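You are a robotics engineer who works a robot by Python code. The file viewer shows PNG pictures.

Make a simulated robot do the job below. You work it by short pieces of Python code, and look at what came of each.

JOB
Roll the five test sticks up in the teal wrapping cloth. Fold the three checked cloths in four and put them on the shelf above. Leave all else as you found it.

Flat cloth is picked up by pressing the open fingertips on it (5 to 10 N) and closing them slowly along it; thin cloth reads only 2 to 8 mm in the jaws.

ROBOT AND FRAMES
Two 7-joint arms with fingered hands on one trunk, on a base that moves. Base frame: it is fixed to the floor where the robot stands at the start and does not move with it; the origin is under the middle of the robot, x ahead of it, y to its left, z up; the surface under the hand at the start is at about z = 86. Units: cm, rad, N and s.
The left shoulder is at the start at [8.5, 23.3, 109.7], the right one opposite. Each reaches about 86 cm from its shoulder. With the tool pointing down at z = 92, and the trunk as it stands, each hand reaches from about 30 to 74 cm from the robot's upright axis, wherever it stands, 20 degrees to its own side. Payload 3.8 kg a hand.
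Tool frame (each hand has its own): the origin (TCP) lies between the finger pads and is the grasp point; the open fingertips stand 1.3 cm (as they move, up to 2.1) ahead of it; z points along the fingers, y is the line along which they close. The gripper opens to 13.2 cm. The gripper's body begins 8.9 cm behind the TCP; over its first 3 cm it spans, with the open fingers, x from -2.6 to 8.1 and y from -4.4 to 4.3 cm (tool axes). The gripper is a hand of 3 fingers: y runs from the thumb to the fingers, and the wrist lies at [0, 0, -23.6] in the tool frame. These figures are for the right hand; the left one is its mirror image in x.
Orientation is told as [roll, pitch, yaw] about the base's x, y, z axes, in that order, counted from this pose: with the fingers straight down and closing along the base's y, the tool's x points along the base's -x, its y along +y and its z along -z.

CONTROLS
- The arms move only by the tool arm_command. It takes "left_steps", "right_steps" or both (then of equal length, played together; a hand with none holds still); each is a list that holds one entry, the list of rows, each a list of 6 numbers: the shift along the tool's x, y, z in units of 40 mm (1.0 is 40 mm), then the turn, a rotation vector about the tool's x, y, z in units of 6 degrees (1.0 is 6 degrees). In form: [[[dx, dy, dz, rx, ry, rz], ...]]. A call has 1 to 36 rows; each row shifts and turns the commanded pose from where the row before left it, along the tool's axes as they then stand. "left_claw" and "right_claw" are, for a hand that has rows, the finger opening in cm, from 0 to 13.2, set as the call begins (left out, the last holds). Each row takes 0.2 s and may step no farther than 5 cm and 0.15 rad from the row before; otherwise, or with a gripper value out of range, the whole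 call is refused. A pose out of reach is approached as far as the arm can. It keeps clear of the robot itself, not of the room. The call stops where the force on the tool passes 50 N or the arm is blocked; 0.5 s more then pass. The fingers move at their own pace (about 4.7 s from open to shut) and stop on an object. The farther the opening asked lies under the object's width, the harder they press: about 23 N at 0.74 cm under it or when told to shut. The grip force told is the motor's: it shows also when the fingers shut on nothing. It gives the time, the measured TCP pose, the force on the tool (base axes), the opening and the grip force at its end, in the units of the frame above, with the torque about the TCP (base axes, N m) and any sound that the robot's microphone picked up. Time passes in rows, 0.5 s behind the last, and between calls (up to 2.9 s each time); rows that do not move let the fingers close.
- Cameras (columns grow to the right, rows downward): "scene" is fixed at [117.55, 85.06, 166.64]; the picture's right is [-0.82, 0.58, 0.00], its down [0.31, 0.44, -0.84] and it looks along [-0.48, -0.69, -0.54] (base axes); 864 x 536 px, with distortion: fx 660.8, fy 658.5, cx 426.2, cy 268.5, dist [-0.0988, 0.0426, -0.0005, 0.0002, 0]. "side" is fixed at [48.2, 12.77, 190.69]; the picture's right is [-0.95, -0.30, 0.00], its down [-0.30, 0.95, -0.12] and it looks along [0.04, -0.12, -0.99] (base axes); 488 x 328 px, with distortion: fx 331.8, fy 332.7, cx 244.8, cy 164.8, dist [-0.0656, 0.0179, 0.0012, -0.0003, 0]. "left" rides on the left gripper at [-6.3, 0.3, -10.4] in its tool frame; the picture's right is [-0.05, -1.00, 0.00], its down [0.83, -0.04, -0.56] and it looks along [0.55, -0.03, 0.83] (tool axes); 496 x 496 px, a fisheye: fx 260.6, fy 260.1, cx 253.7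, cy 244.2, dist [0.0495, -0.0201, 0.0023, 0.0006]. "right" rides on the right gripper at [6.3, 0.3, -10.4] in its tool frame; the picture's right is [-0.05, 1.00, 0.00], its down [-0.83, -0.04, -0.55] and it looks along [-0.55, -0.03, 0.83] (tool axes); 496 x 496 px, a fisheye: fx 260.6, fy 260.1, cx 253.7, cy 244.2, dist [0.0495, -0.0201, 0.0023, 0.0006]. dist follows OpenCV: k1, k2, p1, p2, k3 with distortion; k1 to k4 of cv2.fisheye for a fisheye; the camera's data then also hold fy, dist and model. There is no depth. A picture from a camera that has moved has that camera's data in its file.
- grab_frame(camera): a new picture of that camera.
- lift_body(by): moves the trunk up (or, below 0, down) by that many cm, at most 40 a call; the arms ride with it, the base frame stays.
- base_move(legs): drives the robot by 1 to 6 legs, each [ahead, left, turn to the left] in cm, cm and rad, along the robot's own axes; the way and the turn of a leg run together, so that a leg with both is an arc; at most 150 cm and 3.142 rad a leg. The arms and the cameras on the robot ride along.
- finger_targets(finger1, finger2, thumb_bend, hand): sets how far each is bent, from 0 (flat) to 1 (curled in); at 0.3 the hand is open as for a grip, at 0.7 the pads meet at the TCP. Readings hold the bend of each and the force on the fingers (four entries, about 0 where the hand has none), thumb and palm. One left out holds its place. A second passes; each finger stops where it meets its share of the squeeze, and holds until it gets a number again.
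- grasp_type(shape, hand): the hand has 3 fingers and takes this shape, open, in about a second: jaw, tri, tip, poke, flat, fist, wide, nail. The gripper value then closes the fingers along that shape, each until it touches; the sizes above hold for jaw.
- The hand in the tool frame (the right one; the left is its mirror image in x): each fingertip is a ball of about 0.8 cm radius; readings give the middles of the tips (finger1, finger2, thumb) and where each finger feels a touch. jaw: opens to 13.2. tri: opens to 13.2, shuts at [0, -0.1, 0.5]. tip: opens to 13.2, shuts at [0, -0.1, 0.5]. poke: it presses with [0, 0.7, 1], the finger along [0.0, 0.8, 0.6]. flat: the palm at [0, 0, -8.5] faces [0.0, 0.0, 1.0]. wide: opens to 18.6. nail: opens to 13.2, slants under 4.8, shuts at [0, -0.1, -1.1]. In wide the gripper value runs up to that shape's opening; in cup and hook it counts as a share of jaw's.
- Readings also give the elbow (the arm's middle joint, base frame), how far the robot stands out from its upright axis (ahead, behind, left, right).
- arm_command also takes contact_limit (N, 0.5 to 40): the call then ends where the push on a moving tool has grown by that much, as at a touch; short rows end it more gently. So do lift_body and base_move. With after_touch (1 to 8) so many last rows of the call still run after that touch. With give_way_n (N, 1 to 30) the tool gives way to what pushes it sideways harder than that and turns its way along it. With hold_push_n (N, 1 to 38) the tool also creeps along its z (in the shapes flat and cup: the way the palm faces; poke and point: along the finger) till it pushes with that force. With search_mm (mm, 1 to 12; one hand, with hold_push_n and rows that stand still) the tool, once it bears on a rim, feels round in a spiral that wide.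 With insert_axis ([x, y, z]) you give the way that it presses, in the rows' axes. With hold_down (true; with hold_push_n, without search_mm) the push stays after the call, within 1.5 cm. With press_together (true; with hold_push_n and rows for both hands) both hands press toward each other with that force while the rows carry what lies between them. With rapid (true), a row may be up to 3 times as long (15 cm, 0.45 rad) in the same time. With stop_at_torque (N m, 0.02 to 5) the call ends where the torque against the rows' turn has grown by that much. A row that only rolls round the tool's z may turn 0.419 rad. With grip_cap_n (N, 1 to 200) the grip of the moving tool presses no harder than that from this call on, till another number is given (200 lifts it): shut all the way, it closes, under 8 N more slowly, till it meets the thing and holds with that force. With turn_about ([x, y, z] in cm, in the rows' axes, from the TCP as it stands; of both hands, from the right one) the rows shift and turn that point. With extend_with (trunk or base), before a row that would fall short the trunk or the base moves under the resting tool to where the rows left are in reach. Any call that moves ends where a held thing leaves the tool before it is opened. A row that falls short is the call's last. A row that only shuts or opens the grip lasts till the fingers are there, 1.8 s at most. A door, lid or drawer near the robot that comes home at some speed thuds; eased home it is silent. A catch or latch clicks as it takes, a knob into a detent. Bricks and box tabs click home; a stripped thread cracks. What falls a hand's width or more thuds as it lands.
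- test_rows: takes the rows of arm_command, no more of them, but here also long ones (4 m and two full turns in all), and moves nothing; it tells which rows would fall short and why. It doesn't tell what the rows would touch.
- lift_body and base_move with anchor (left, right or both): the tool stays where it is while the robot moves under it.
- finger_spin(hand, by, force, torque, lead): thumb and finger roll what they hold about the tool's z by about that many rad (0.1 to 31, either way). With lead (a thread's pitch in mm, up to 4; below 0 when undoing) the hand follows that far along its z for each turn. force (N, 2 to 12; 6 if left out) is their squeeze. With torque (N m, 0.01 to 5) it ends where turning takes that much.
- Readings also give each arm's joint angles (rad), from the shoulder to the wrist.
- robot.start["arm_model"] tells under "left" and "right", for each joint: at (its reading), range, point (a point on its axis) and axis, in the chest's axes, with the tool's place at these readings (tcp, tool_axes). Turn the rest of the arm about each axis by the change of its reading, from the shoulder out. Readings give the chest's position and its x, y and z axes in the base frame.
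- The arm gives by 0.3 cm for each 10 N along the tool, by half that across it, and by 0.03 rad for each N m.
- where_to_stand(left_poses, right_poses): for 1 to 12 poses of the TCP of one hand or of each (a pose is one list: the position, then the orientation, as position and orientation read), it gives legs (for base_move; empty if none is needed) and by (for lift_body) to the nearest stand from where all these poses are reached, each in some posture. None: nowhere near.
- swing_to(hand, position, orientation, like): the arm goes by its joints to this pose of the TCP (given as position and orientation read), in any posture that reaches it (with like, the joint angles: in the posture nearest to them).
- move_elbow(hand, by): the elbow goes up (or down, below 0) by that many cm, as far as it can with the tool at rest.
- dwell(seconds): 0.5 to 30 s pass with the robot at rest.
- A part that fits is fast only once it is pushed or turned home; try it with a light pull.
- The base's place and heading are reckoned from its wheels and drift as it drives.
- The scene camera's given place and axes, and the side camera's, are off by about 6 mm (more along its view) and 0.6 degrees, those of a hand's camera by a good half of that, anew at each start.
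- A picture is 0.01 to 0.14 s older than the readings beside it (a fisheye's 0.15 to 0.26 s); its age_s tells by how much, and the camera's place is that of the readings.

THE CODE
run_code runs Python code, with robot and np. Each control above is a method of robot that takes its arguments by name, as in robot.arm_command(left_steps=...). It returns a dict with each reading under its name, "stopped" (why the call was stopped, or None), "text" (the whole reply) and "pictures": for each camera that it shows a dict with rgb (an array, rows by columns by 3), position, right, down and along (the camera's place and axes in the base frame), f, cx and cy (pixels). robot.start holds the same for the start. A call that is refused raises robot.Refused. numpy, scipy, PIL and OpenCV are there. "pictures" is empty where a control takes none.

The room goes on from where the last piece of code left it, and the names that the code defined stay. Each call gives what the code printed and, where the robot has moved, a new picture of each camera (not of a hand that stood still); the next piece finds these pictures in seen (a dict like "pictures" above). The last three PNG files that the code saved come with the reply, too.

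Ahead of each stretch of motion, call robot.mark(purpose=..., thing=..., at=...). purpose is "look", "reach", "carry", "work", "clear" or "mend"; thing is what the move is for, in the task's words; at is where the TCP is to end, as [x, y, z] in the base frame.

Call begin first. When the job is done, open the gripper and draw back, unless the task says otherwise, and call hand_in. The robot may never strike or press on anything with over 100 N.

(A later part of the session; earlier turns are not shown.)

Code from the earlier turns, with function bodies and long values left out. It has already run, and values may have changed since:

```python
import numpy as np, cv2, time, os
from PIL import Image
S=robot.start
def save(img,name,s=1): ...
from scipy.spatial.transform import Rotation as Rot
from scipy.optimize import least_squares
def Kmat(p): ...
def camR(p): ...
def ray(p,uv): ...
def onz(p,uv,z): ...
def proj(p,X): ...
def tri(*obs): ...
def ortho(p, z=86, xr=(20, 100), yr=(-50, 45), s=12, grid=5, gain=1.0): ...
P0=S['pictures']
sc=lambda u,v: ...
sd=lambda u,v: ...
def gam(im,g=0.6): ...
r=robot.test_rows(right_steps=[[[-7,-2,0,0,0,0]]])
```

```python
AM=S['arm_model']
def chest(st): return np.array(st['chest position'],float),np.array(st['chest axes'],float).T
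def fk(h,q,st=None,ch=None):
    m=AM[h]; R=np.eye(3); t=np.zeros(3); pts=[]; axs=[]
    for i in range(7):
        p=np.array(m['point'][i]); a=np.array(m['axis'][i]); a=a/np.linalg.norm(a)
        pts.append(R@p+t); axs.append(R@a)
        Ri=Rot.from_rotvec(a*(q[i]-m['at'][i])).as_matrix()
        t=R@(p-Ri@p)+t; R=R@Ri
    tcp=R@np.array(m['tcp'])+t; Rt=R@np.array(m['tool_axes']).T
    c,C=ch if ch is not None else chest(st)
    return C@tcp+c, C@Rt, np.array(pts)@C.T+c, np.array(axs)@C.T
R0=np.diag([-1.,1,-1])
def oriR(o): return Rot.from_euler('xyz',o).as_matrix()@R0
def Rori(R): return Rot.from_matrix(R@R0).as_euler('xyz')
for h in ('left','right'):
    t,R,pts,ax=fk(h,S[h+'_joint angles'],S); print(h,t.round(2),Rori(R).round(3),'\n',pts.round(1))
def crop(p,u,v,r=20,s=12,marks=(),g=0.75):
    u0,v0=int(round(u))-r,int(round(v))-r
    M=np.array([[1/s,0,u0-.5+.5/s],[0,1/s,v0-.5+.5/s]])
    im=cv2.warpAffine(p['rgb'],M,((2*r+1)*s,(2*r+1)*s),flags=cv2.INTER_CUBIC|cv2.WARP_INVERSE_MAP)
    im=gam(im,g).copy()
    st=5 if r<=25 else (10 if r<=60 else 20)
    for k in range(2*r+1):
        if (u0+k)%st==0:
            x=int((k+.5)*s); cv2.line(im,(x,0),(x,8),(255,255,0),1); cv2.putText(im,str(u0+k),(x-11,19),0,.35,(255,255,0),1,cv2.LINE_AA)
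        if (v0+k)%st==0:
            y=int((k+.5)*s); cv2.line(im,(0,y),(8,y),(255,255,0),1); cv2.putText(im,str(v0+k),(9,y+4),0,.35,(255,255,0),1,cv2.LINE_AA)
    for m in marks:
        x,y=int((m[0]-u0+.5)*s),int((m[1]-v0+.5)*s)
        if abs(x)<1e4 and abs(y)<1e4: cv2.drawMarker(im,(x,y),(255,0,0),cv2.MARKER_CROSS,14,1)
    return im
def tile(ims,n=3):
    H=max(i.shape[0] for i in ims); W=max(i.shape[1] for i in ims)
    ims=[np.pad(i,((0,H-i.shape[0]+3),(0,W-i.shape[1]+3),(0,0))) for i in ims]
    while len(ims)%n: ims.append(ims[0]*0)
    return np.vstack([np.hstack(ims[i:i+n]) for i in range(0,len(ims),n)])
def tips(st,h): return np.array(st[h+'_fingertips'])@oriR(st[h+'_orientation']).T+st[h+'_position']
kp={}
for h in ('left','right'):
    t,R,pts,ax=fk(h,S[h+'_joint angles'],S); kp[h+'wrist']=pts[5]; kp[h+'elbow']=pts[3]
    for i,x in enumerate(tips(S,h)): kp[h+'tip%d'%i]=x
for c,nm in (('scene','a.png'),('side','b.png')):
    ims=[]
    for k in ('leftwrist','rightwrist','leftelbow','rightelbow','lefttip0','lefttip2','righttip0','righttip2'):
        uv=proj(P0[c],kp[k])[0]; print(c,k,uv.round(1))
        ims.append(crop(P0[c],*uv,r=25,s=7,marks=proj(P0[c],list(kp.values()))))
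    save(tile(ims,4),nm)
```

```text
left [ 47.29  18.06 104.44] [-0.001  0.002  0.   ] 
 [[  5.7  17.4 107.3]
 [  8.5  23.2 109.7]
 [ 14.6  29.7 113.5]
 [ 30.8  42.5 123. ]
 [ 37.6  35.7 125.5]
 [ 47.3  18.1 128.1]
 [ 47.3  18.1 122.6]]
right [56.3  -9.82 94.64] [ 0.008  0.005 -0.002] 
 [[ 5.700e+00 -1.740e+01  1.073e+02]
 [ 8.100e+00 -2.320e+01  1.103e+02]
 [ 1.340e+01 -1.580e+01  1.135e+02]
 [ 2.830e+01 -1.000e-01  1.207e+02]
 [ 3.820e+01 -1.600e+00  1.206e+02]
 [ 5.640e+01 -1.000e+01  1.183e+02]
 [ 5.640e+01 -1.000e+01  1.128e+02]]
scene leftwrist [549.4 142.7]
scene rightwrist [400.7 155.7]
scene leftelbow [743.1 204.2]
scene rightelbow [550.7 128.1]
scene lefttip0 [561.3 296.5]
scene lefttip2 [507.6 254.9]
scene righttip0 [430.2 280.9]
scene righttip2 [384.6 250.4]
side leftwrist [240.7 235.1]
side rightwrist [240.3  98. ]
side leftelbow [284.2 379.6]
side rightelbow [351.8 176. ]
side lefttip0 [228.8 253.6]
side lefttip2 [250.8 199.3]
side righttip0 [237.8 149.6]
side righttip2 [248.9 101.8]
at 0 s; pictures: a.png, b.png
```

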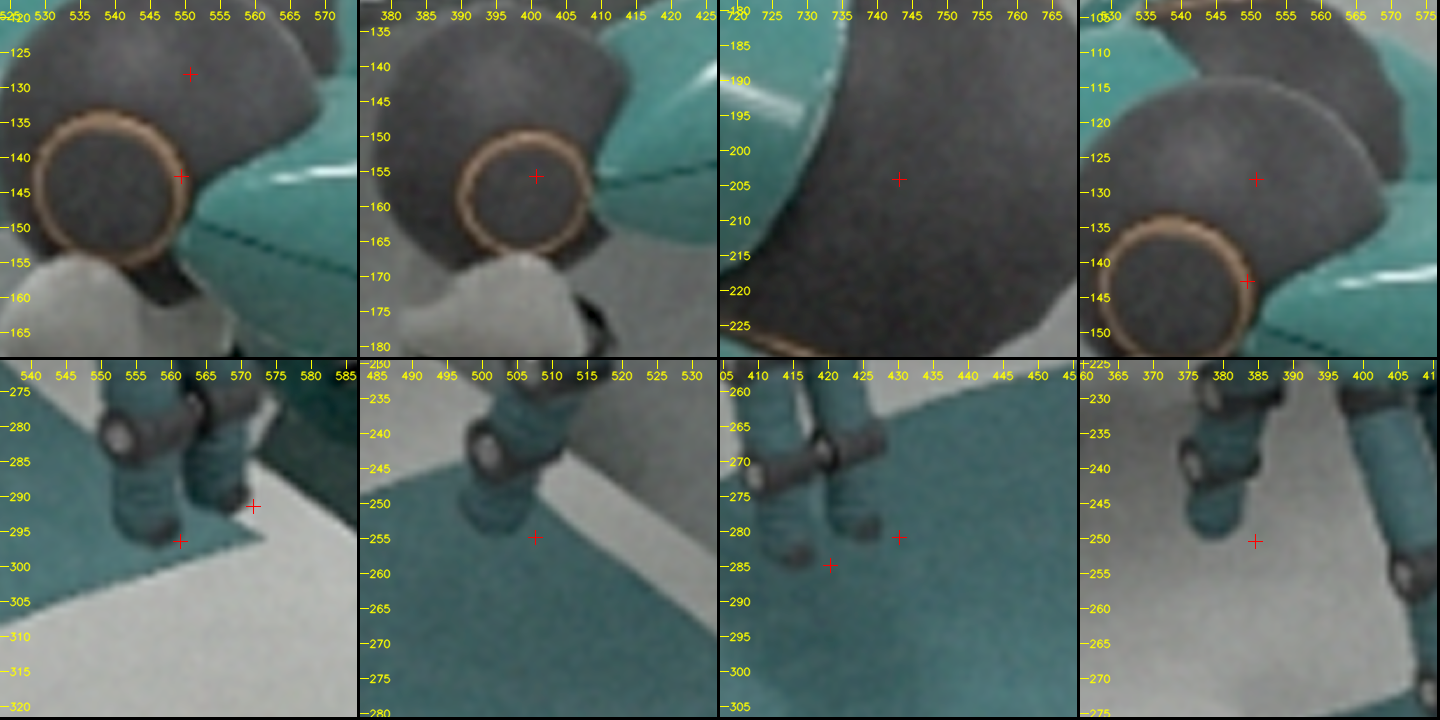

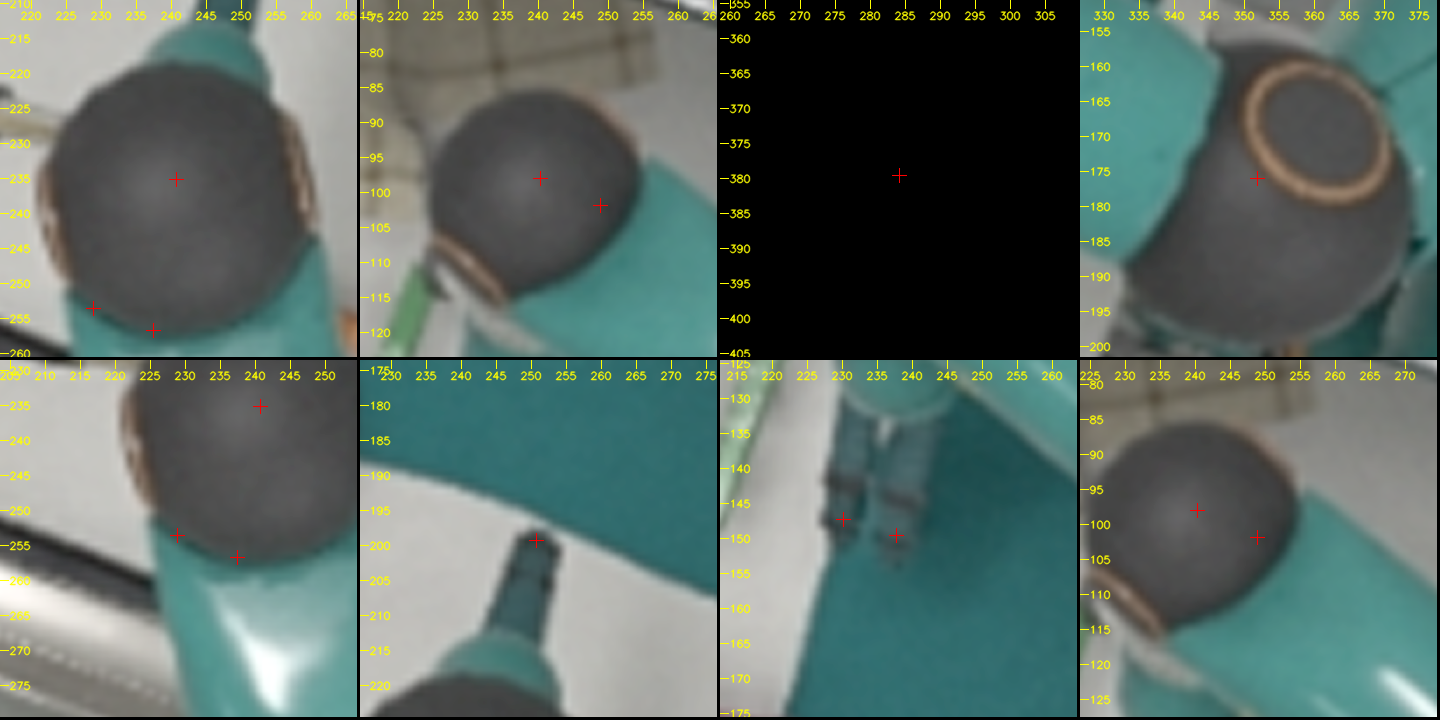

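```python
G={'tealNL':(27,11,86),'tealFR':(56.5,-17,86),'purp':(80.7,5.6,86),'beige':(56.3,-28,86.5),'tabFL':(96,27.5,86),'tabNL':(24.7,30.7,86),'orN':(29.5,25.5,86.7),'orF':(42.5,25.3,86.7),'grL':(64,-2,86.7),'grR':(63.6,-15.3,86.7),'redL':(88.7,-11,86.7),'redR':(86.8,-24.3,86.7),'yelR':(82.6,-27.3,86.7),'blN':(30.4,-22.3,86.7),'blF':(43,-22.6,86.7),'tealNR':(25,-14.5,86)}
def sheet(c,keys,r=14,s=9):
    ims=[]
    for k in keys:
        uv=proj(P0[c],G[k])[0]; im=crop(P0[c],*uv,r=r,s=s); cv2.putText(im,k,(40,im.shape[0]-6),0,.5,(255,0,255),1); ims.append(im)
    return tile(ims,5)
save(sheet('scene',[k for k in G if k!='tealNR']),'a.png'); save(sheet('side',[k for k in G if k not in('tealFR',)]),'b.png')
save(np.vstack([sheet('right',['tealFR','purp','beige','grL','grR','redR','yelR']),sheet('left',['tealNL','tabNL','orN','orF','grL','blN'])]),'c.png')
```

```text
at 0 s; pictures: a.png, b.png, c.png
```

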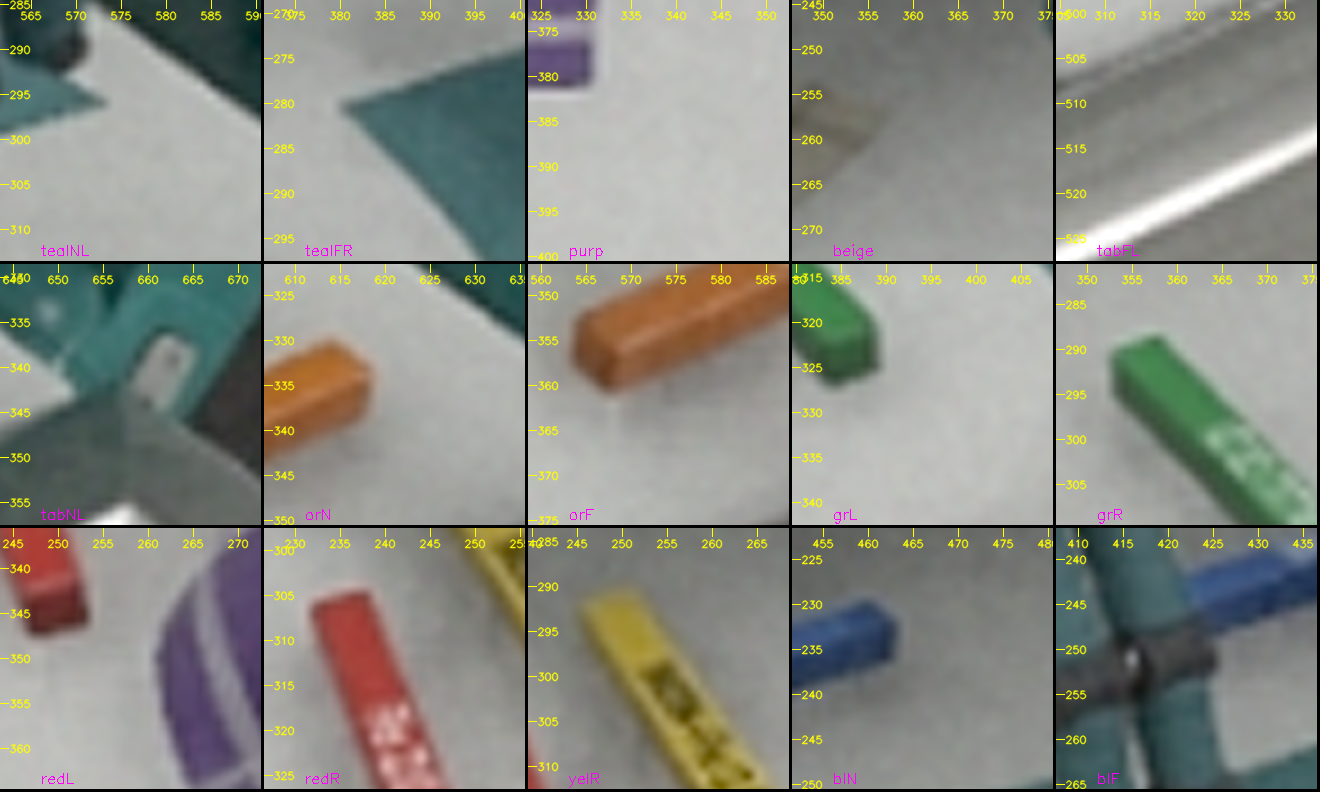

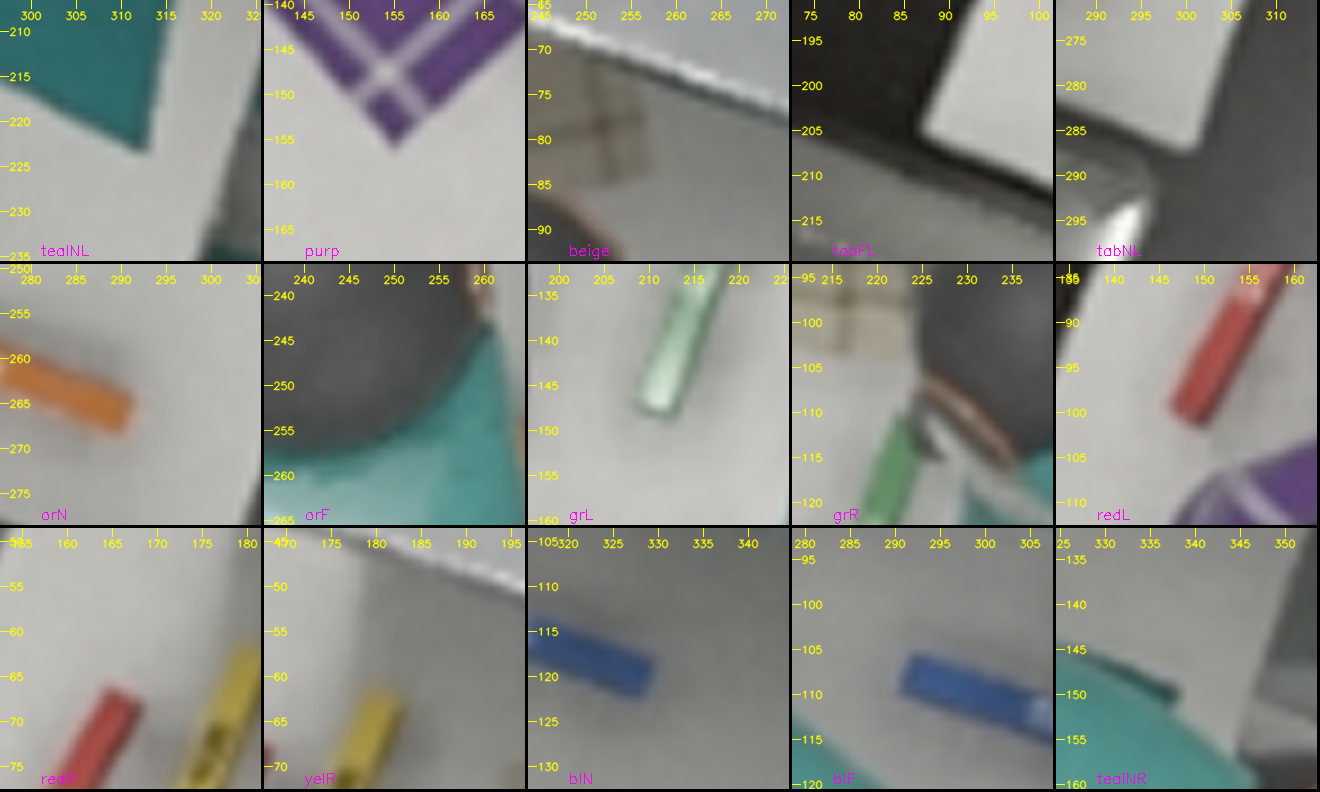

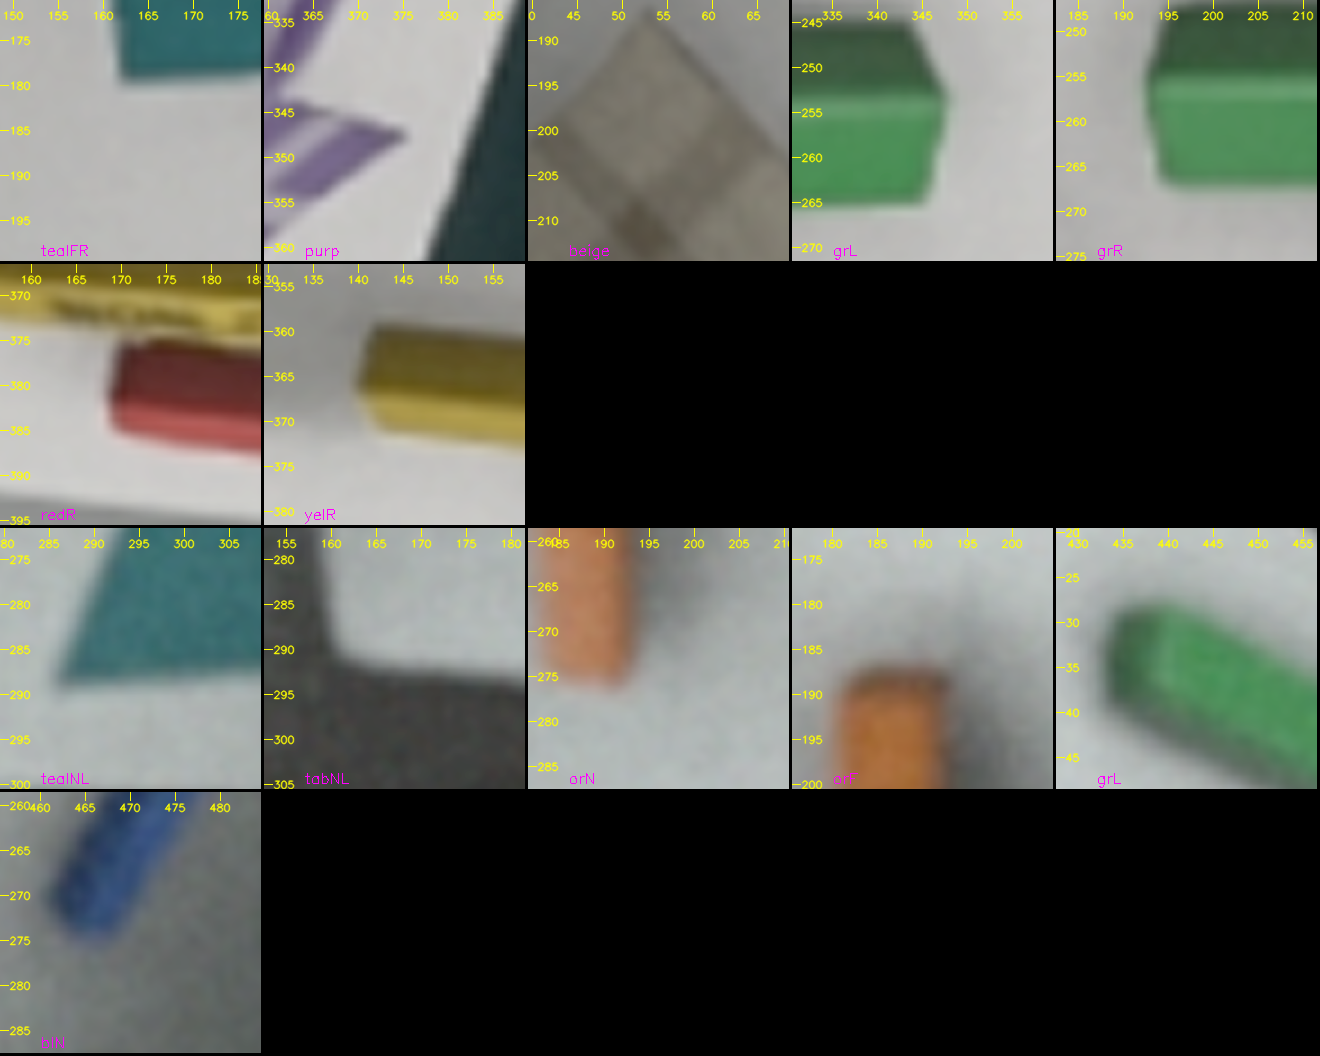

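```python
OBS={'scene':{'tealNL':(573.5,296),'tealFR':(380.2,280.2),'purp':(330.6,381.2),'beige':(357,258),'orN':(616.3,331.3),'orF':(566,353.5),'grL':(386.3,321.3),'grR':(355.3,289.3),'redL':(249.3,342),'redR':(235,305.3),'yelR':(248.3,291),'blN':(461.7,230.8),
 'lefttip0':(556.7,292.5),'lefttip1':(566.5,288.2),'lefttip2':(502.2,251),'righttip0':(423.8,277.6),'righttip1':(414,281.2),'righttip2':(378.3,246.2),'leftwrist':(546.5,136.5),'rightwrist':(397,151),
 'shFF':sc(173,298),'shNF':sc(863,151),'shNBT':sc(741,63)},
'side':{'tealNL':(313.1,223.6),'purp':(155,156.2),'beige':(257.5,84),'tabFL':(86.8,205.6),'tabNL':(301,287.8),'orN':(290.8,266.3),'grL':(210.8,148.3),'redL':(148,100.3),'redR':(166.3,67.2),'yelR':(181.3,62),'blN':(329,120.5),'blF':(291.3,107.3),'tealNR':(338.3,149.3),
 'leftwrist':(240.3,238),'rightwrist':(239.8,100.3),'lefttip2':(251,201),'righttip0':(237.8,151),'rightelbow':(353.5,178),'shFF':sd(393,89),'shNF':sd(1155,350),'shNBT':sd(1241,102)},
'right':{'tealFR':(161.8,179.8),'purp':(375.8,347.7),'beige':(53.2,186.2),'grL':(346.5,259.3),'grR':(193.3,261.3),'redR':(169,383.2),'yelR':(141,368.8)},
'left':{'tealNL':(285.6,289.2),'tabNL':(160.3,291.8),'orN':(188,276.2),'orF':(186,189.8),'grL':(438.8,33),'blN':(466.5,274)}}
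G.update({'shFF':(86,-18,121),'shNF':(25,-15,121),'shNBT':(24.4,-34,124)})
CORR={c:np.zeros(6) for c in OBS}
def fix(p,c,d=None):
    d=CORR[c] if d is None else d
    q=dict(p); R=camR(p); q['position']=np.array(p['position'],float)+R.T@d[:3]
    R2=Rot.from_rotvec(d[3:]).as_matrix()@R
    q['right'],q['down'],q['along']=R2; return q
names=list(G)+[k for k in kp if any(k in o for o in OBS.values())]; cams=list(OBS)
X0={**{k:np.array(v,float) for k,v in G.items()},**kp}
def unpack(x): return {c:x[6*i:6*i+6] for i,c in enumerate(cams)},{k:x[24+3*i:27+3*i] for i,k in enumerate(names)},x[-2],x[-1]
def res(x):
    D,X,zt,hs=unpack(x); r=[]
    for c in cams:
        p=fix(P0[c],c,D[c]); ks=list(OBS[c]); r+=list(((proj(p,[X[k] for k in ks])-np.array([OBS[c][k] for k in ks]))/(0.6 if c in('scene','side') else 1.0)).ravel())
        sp,sr=((.6,.0105) if c in('scene','side') else (.4,.007))
        r+=list(D[c][:3]/sp)+list(D[c][3:]/sr)
    for k in names:
        if k in kp: r+=list((X[k]-kp[k])/.3)
        elif k[:3]=='tab': r.append((X[k][2]-zt)/.05)
        elif k[:4]=='teal': r.append((X[k][2]-zt-.2)/.1)
        elif k[:2] in('or','gr','re','ye','bl'): r.append((X[k][2]-zt-hs)/.05)
    r.append((zt-86)/.5); r.append((hs-1.4)/.2)
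    return np.array(r)
sol=least_squares(res,np.r_[np.zeros(24),np.concatenate([X0[k] for k in names]),86,1.4],loss='soft_l1')
D,X,zt,hs=unpack(sol.x); CORR=D
np.set_printoptions(suppress=True,precision=3,linewidth=160)
print(zt,hs,sol.cost); 
for c in cams: print(c,D[c][:3].round(2),np.degrees(D[c][3:]).round(2))
for k in names: print(k,X[k].round(2),(X[k]-kp[k]).round(2) if k in kp else '')
F=lambda c,src=None: fix((src or P0)[c],c)
save(ortho(F('scene'),z=zt),'a.png'); save(ortho(F('side'),z=zt),'b.png')
print(proj(F('right'),tips(S,'right')),proj(F('left'),tips(S,'left')))
```

```text
85.98796473072765 1.4434547809412472 14.752232395014607
scene [0.23 0.44 1.05] [ 0.15 -0.39  0.4 ]
side [ 0.36  0.07 -0.28] [-0.37  0.23 -0.59]
right [0.33 0.38 0.95] [ 0.35 -0.01  0.14]
left [ 0.56 -0.06 -0.16] [-0.14 -0.52 -0.31]
tealNL [26.6  11.36 86.17] 
tealFR [ 56.8  -16.46  86.19] 
purp [80.72  5.67 86.31] 
beige [ 56.09 -27.36  85.88] 
tabFL [96.85 26.92 85.99] 
tabNL [24.78 31.07 85.99] 
orN [29.79 25.63 87.44] 
orF [42.57 24.77 87.44] 
grL [64.19 -2.04 87.43] 
grR [ 63.69 -14.94  87.42] 
redL [ 88.68 -11.12  87.43] 
redR [ 86.53 -23.66  87.42] 
yelR [ 82.39 -26.74  87.44] 
blN [ 30.62 -21.7   87.43] 
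blF [ 43.34 -22.27  87.43] 
tealNR [ 25.01 -13.72  86.19] 
shFF [ 85.76 -18.87 119.76] 
shNF [ 24.16 -15.57 119.65] 
shNBT [ 23.11 -34.92 122.71] 
leftwrist [ 47.35  18.29 128.35] [0.02 0.2  0.26]
lefttip0 [ 48.41  25.5  103.94] [-0.08 -0.02  0.11]
lefttip1 [ 46.17  25.53 103.95] [ 0.03 -0.04 -0.  ]
lefttip2 [ 47.28  10.6  103.97] [ 0.04 -0.03  0.04]
rightwrist [ 56.27  -9.95 118.16] [-0.15  0.06 -0.11]
rightelbow [ 27.86   0.03 120.71] [-0.46  0.11  0.05]
righttip0 [55.18 -2.48 94.01] [ 0.06 -0.13 -0.14]
righttip1 [57.55 -2.38 94.1 ] [ 0.07 -0.02 -0.04]
righttip2 [ 56.41 -17.26  94.18] [ 0.08 -0.05  0.  ]
[[407.704 190.715]
 [397.059 233.366]
 [101.032 228.54 ]] [[ 97.985 204.361]
 [106.336 243.788]
 [381.652 236.677]]
at 0 s; pictures: a.png, b.png
```

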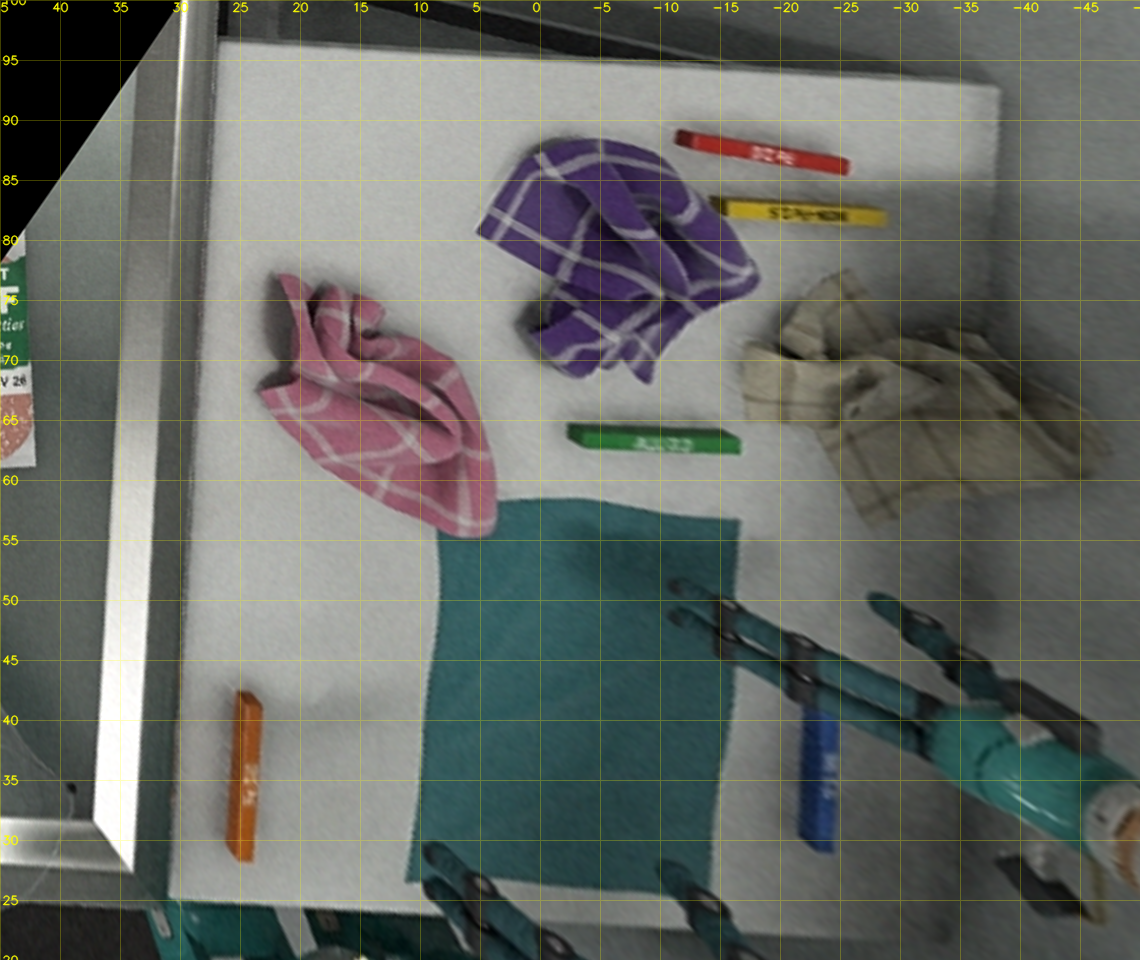

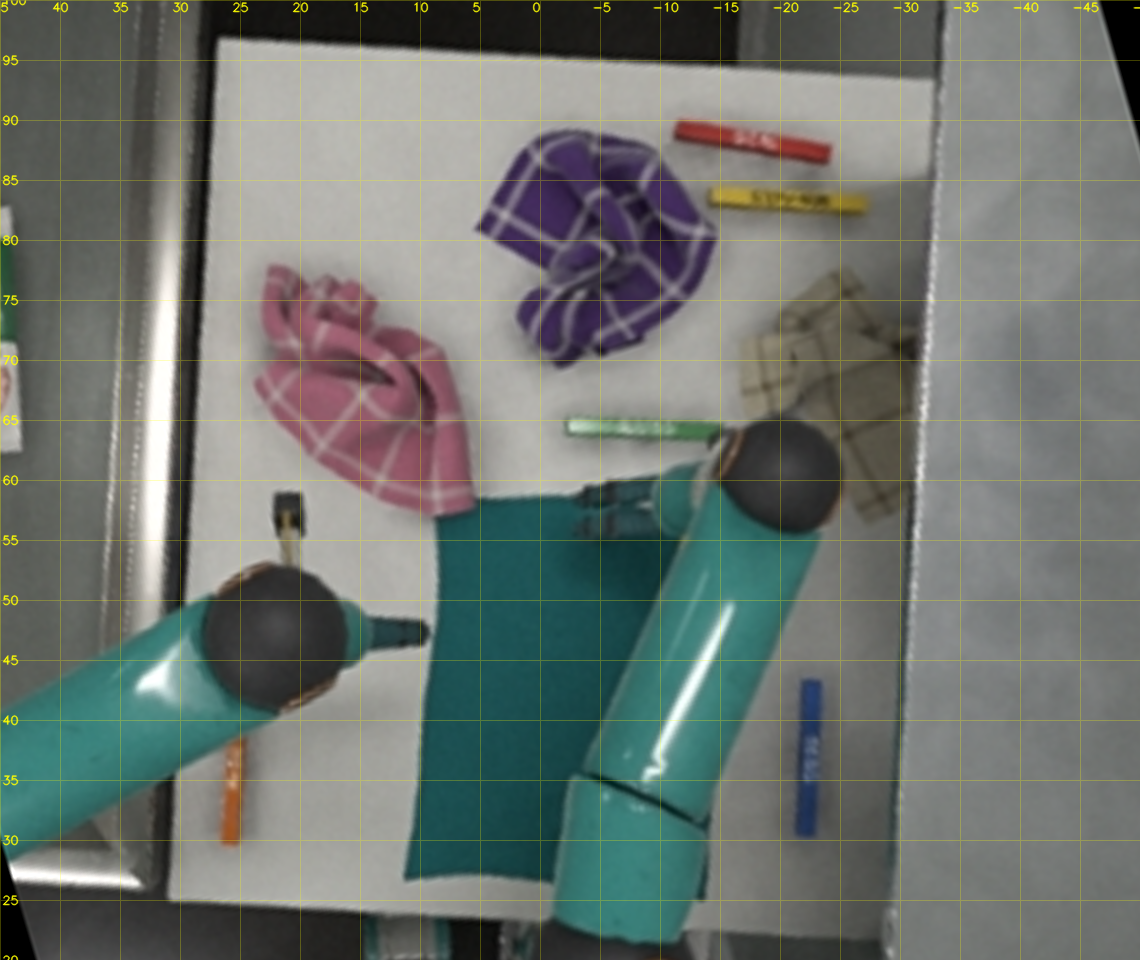

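```python
print('yellow dot',tri((F('scene'),(607.7,294.9)),(F('left'),(291,317.7))))
save(crop(F('left'),330,360,r=90,s=6,g=.5),'a.png'); save(crop(F('scene'),630,280,r=90,s=6,g=.5),'b.png'); save(crop(F('side'),370,190,r=80,s=6,g=.5),'c.png')
def mkR(yaw=0,tx=0,ty=0):
    # yaw in deg about z, then lean: fingers point toward +x by tx deg, toward +y by ty deg
    return Rot.from_rotvec(np.radians([ty,-tx,0])).as_matrix()@Rot.from_euler('z',yaw,degrees=True).as_matrix()@R0
for tx in (0,15,30):
  for yaw in (90,-90):
    ps=[87.6,-17.4,87.3]+list(Rori(mkR(yaw,tx)))
    print(tx,yaw,robot.where_to_stand(right_poses=[ps])['text'])
ps=[87.6,-17.4,87.3]+list(Rori(mkR(-90,15,-25)))
print(robot.where_to_stand(left_poses=[ps]))
```

```text
yellow dot (array([ 8.48,  6.72, 76.4 ]), [0.0, 0.0])
0 90 legs: [[120.0, 0.0, 0.0]]
by: 0.0
0 -90 legs: [[120.0, 0.0, 0.0]]
by: 0.0
15 90 legs: [[7.5, 0.0, 0.0], [0.0, 0.0, 0.524]]
by: 0.0
15 -90 legs: [[7.5, 0.0, 0.0], [0.0, 0.0, 0.524]]
by: 0.0
30 90 legs: [[7.5, 0.0, 0.0], [0.0, 0.0, 0.524]]
by: 0.0
30 -90 legs: [[7.5, 0.0, 0.0], [0.0, 0.0, 0.524]]
by: 0.0
{'stopped': None, 'text': 'legs: [[7.5, 0.0, 0.0], [0.0, 0.0, -1.047]]\nby: 0.0', 'legs': [[7.5, 0.0, 0.0], [0.0, 0.0, -1.047]], 'by': 0.0, 'pictures': {}}
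at 0 s; pictures: scene, side, a.png, b.png, c.png
```

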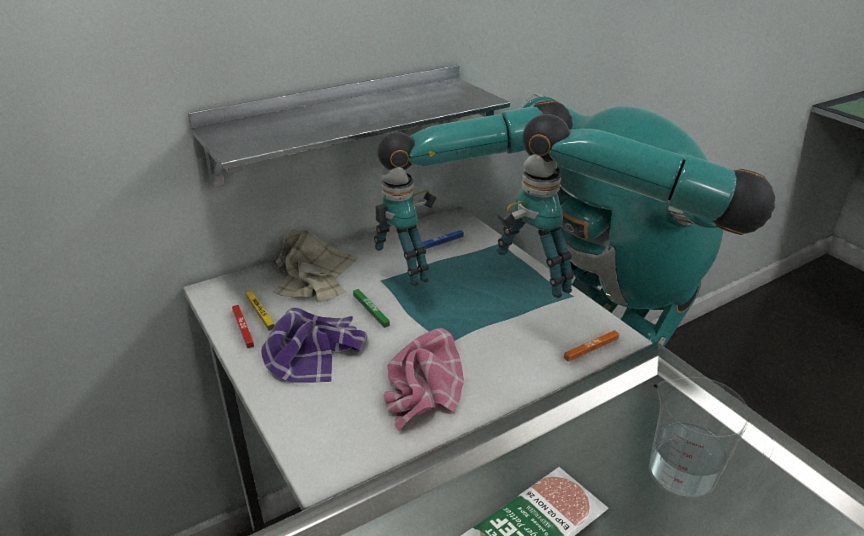

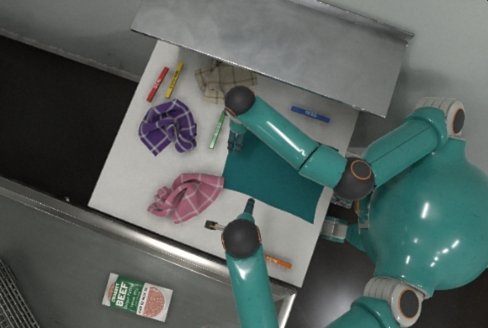

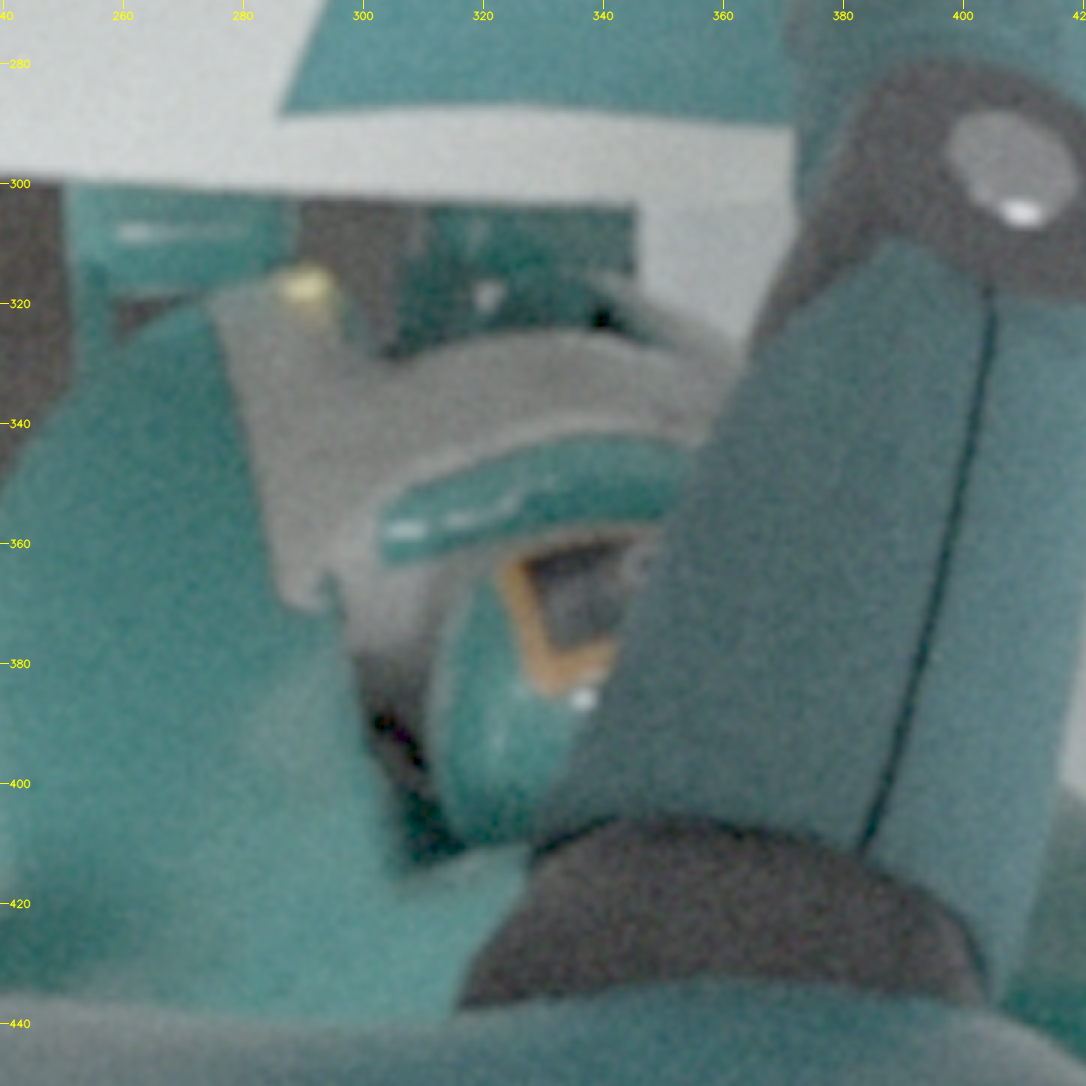

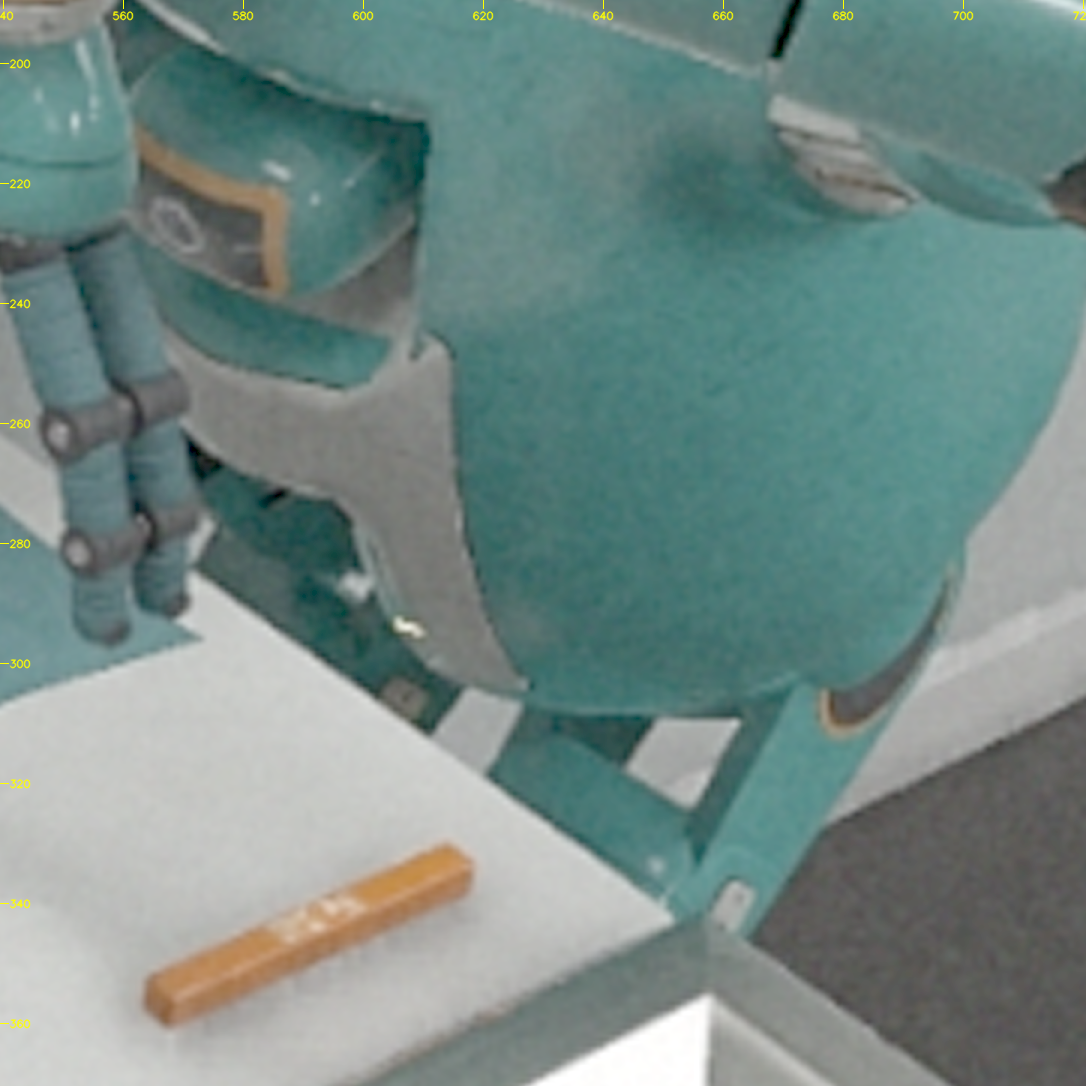

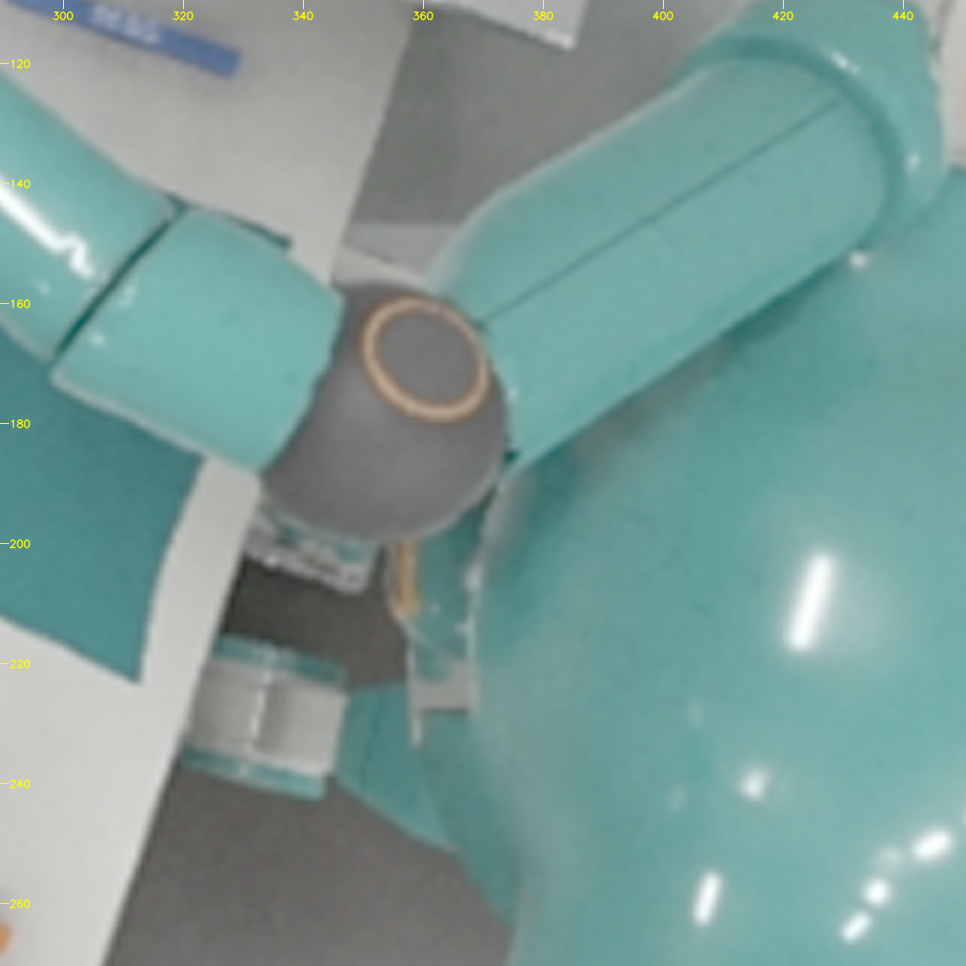

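```python
for a,b in [((587,238),(323,362)),((587,221),(330,385)),((598,254),(303,355)),((597,273),(305,329)),((615,248),(286,370)),((610,210),(305,415)),((627,304),(275,320))]:
    print(tri((F('scene'),a),(F('left'),b)))
print(onz(F('scene'),[sc(80,592),sc(745,402),sc(780,418)],86))
# shelf frame
print(tri((F('scene'),sc(744,94)),(F('side'),sd(1221,135))))
save(crop(F('scene'),215,150,r=50,s=8,g=.6),'a.png');save(crop(F('scene'),480,95,r=45,s=8,g=.6),'b.png')
```

```text
(array([16.72,  4.47, 93.39]), [0.21, 0.21])
(array([17.47,  4.38, 97.92]), [0.11, 0.11])
(array([15.71,  7.39, 90.83]), [0.15, 0.15])
(array([12.03,  5.1 , 82.79]), [0.26, 0.26])
(array([14.02, 10.23, 92.98]), [0.06, 0.06])
(array([ 15.51,   8.33, 101.76]), [0.11, 0.11])
(array([ 4.53,  9.8 , 73.88]), [0.05, 0.05])
[[ 92.705 -38.397  86.   ]
 [ 21.77  -33.666  86.   ]
 [ 20.923 -28.707  86.   ]]
(array([ 23.18, -33.83, 119.91]), [0.11, 0.11])
at 0 s; pictures: a.png, b.png
```

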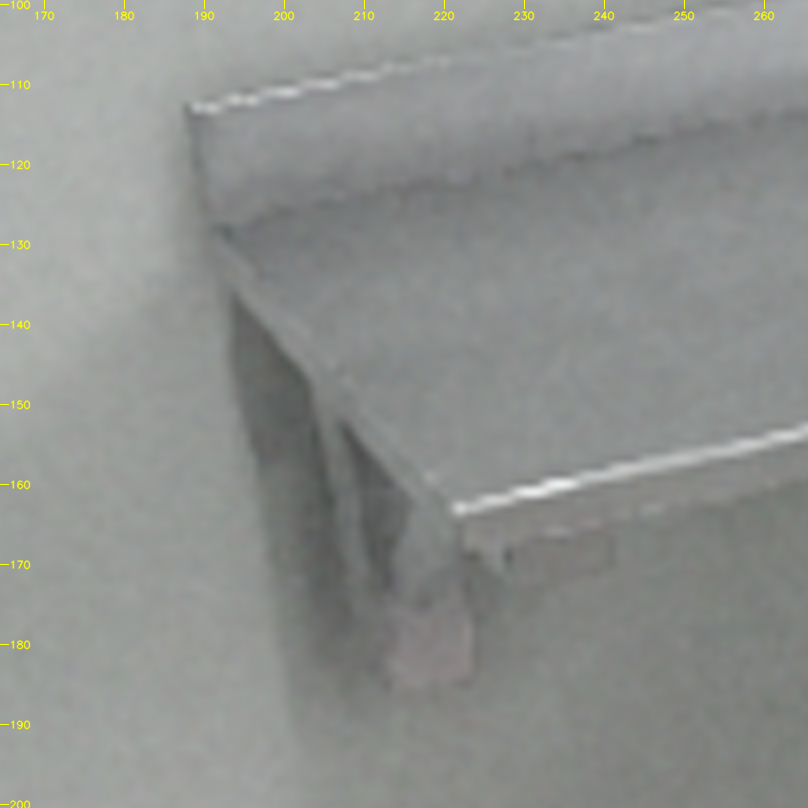

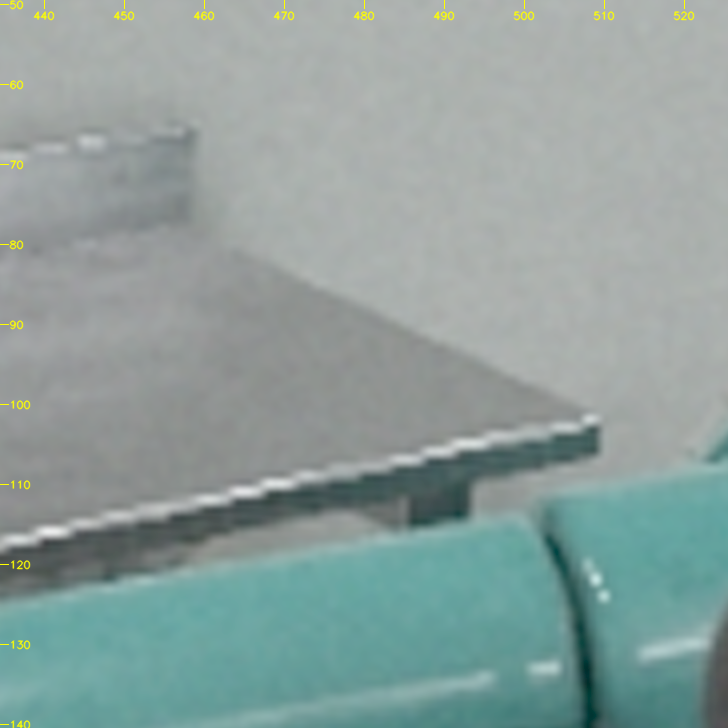

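```python
print('beef corner',tri((F('scene'),sc(980,1024)),(F('side'),sd(518,868))),tri((F('scene'),sc(1100,1125)),(F('side'),sd(494,965))))
print('freezer corner',tri((F('scene'),sc(1219,760)),(F('side'),sd(886,880))))
for z in (84,86,88): print(z,onz(F('scene'),(682,473),z), onz(F('left'),(0,170),z))
save(crop(F('scene'),695,440,r=75,s=6,g=.8),'a.png')
ya=np.radians(-3.1); TR=np.array([[np.cos(ya),np.sin(ya),0],[-np.sin(ya),np.cos(ya),0],[0,0,1]]); TO=np.array([24.16,-15.57,0])
def dbox(P,lo,hi):
    d=np.maximum(np.array(lo)-P,P-np.array(hi)); return np.linalg.norm(np.maximum(d,0),axis=1)+np.minimum(d.max(1),0)
def dseg(P,a,b):
    a=np.array(a,float);b=np.array(b,float);t=np.clip((P-a)@(b-a)/((b-a)@(b-a)),0,1); return np.linalg.norm(P-a-t[:,None]*(b-a),axis=1)
BEAK=np.array([40,48.])
def env(P):
    Q=(P-TO)@TR.T; o={}
    o['shelf']=np.minimum(dbox(Q,(0,-19.5,118.4),(61.7,0,119.7)),dbox(Q,(0,-19.5,118.4),(61.7,-18.3,123)))
    o['brk']=np.minimum.reduce([dseg(Q,(x,-19,106.5),(x,-4,117))-1.2 for x in (5,56.7)]+[dseg(Q,(x,-19,117.5),(x,-2,117.5))-1.2 for x in (5,56.7)])
    o['wall']=Q[:,1]+19.3
    o['table']=dbox(Q,(-2,-19.3,80),(70.3,46.6,86))
    o['frz']=dbox(Q,(-2.5,47.5,0),(140,115,88))
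    o['beak']=dseg(P,(*BEAK,86),(*BEAK,98))-7
    return o
def body(h,q,ch):
    t,R,p,a=fk(h,q,ch=ch); sx=1 if h=='right' else -1
    P=[];r=[];n=[]
    for s in np.linspace(0,1,9): P.append(p[1]+s*(p[3]-p[1])); r.append(6.3 if s<.2 else 5.0); n.append('upper')
    for s in np.linspace(0,1,10)[1:]: P.append(p[3]+s*(p[5]-p[3])); r.append(4.7-1.0*s); n.append('fore')
    for z,rr in ((-19,3.8),(-16,3.8),(-12,4.5)): P.append(t+R@[0,0,z]); r.append(rr); n.append('hand')
    P.append(t+R@[sx*6.8,.3,-11.3]); r.append(2.0); n.append('cam')
    return np.array(P),np.array(r),n
def clear(h,q,ch,full=False):
    P,r,n=body(h,q,ch); o=env(P); best=(1e9,)
    for k,d in o.items():
        i=np.argmin(d-r)
        if d[i]-r[i]<best[0]: best=(round(float(d[i]-r[i]),1),k,n[i])
    return best
def chest_at(x,y,th,dz=0):
    c,C=chest(S); b=S['robot x, y, heading']; Rb=Rot.from_euler('z',th).as_matrix()
    return Rb@c+[x,y,dz],Rb@C
def ikstep(h,q,p,R,ch,W=None,it=30,qn=None,kn=0):
    q=np.array(q,float); lo,hi=np.array(AM[h]['range']).T
    for _ in range(it):
        t,Rt,pts,ax=fk(h,q,ch=ch); e=np.r_[(p-t)/30,Rot.from_matrix(R@Rt.T).as_rotvec()]
        J=np.vstack([np.cross(ax,t-pts).T/30,ax.T])
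        w=np.ones(7) if W is None else W.copy()
        for _2 in range(2):
            Jw=J*w; Jp=(w[:,None]*Jw.T)@np.linalg.inv(Jw@Jw.T+1e-4*np.eye(6)); dq=Jp@e
            if qn is not None: dq+=(np.eye(7)-Jp@J)@(kn*(qn-q))
            sat=((q+dq<lo+.02)&(dq<0))|((q+dq>hi-.02)&(dq>0))
            if not sat.any(): break
            w=np.where(sat,0.02,w)
        m=np.abs(dq).max(); q=np.clip(q+dq*min(1,.3/(m+1e-9)),lo+.02,hi-.02)
        if m<2e-4: break
    t,Rt,pts,ax=fk(h,q,ch=ch)
    return q,float(np.linalg.norm(p-t)+30*np.linalg.norm(Rot.from_matrix(R@Rt.T).as_rotvec()))
for h in ('left','right'): print(h,clear(h,S[h+'_joint angles'],chest(S)))
```

```text
beef corner (array([62.27, 42.67, 87.37]), [0.09, 0.09]) (array([61.74, 52.39, 87.32]), [0.02, 0.02])
freezer corner (array([25.92, 33.31, 84.62]), [0.09, 0.09])
84 [44.913 53.362 84.   ] [45.853 58.425 84.   ]
86 [46.677 54.128 86.   ] [46.363 55.803 86.   ]
88 [48.441 54.895 88.   ] [46.874 53.182 88.   ]
left (15.2, 'beak', 'upper')
right (2.7, 'shelf', 'upper')
at 0 s; pictures: a.png
```

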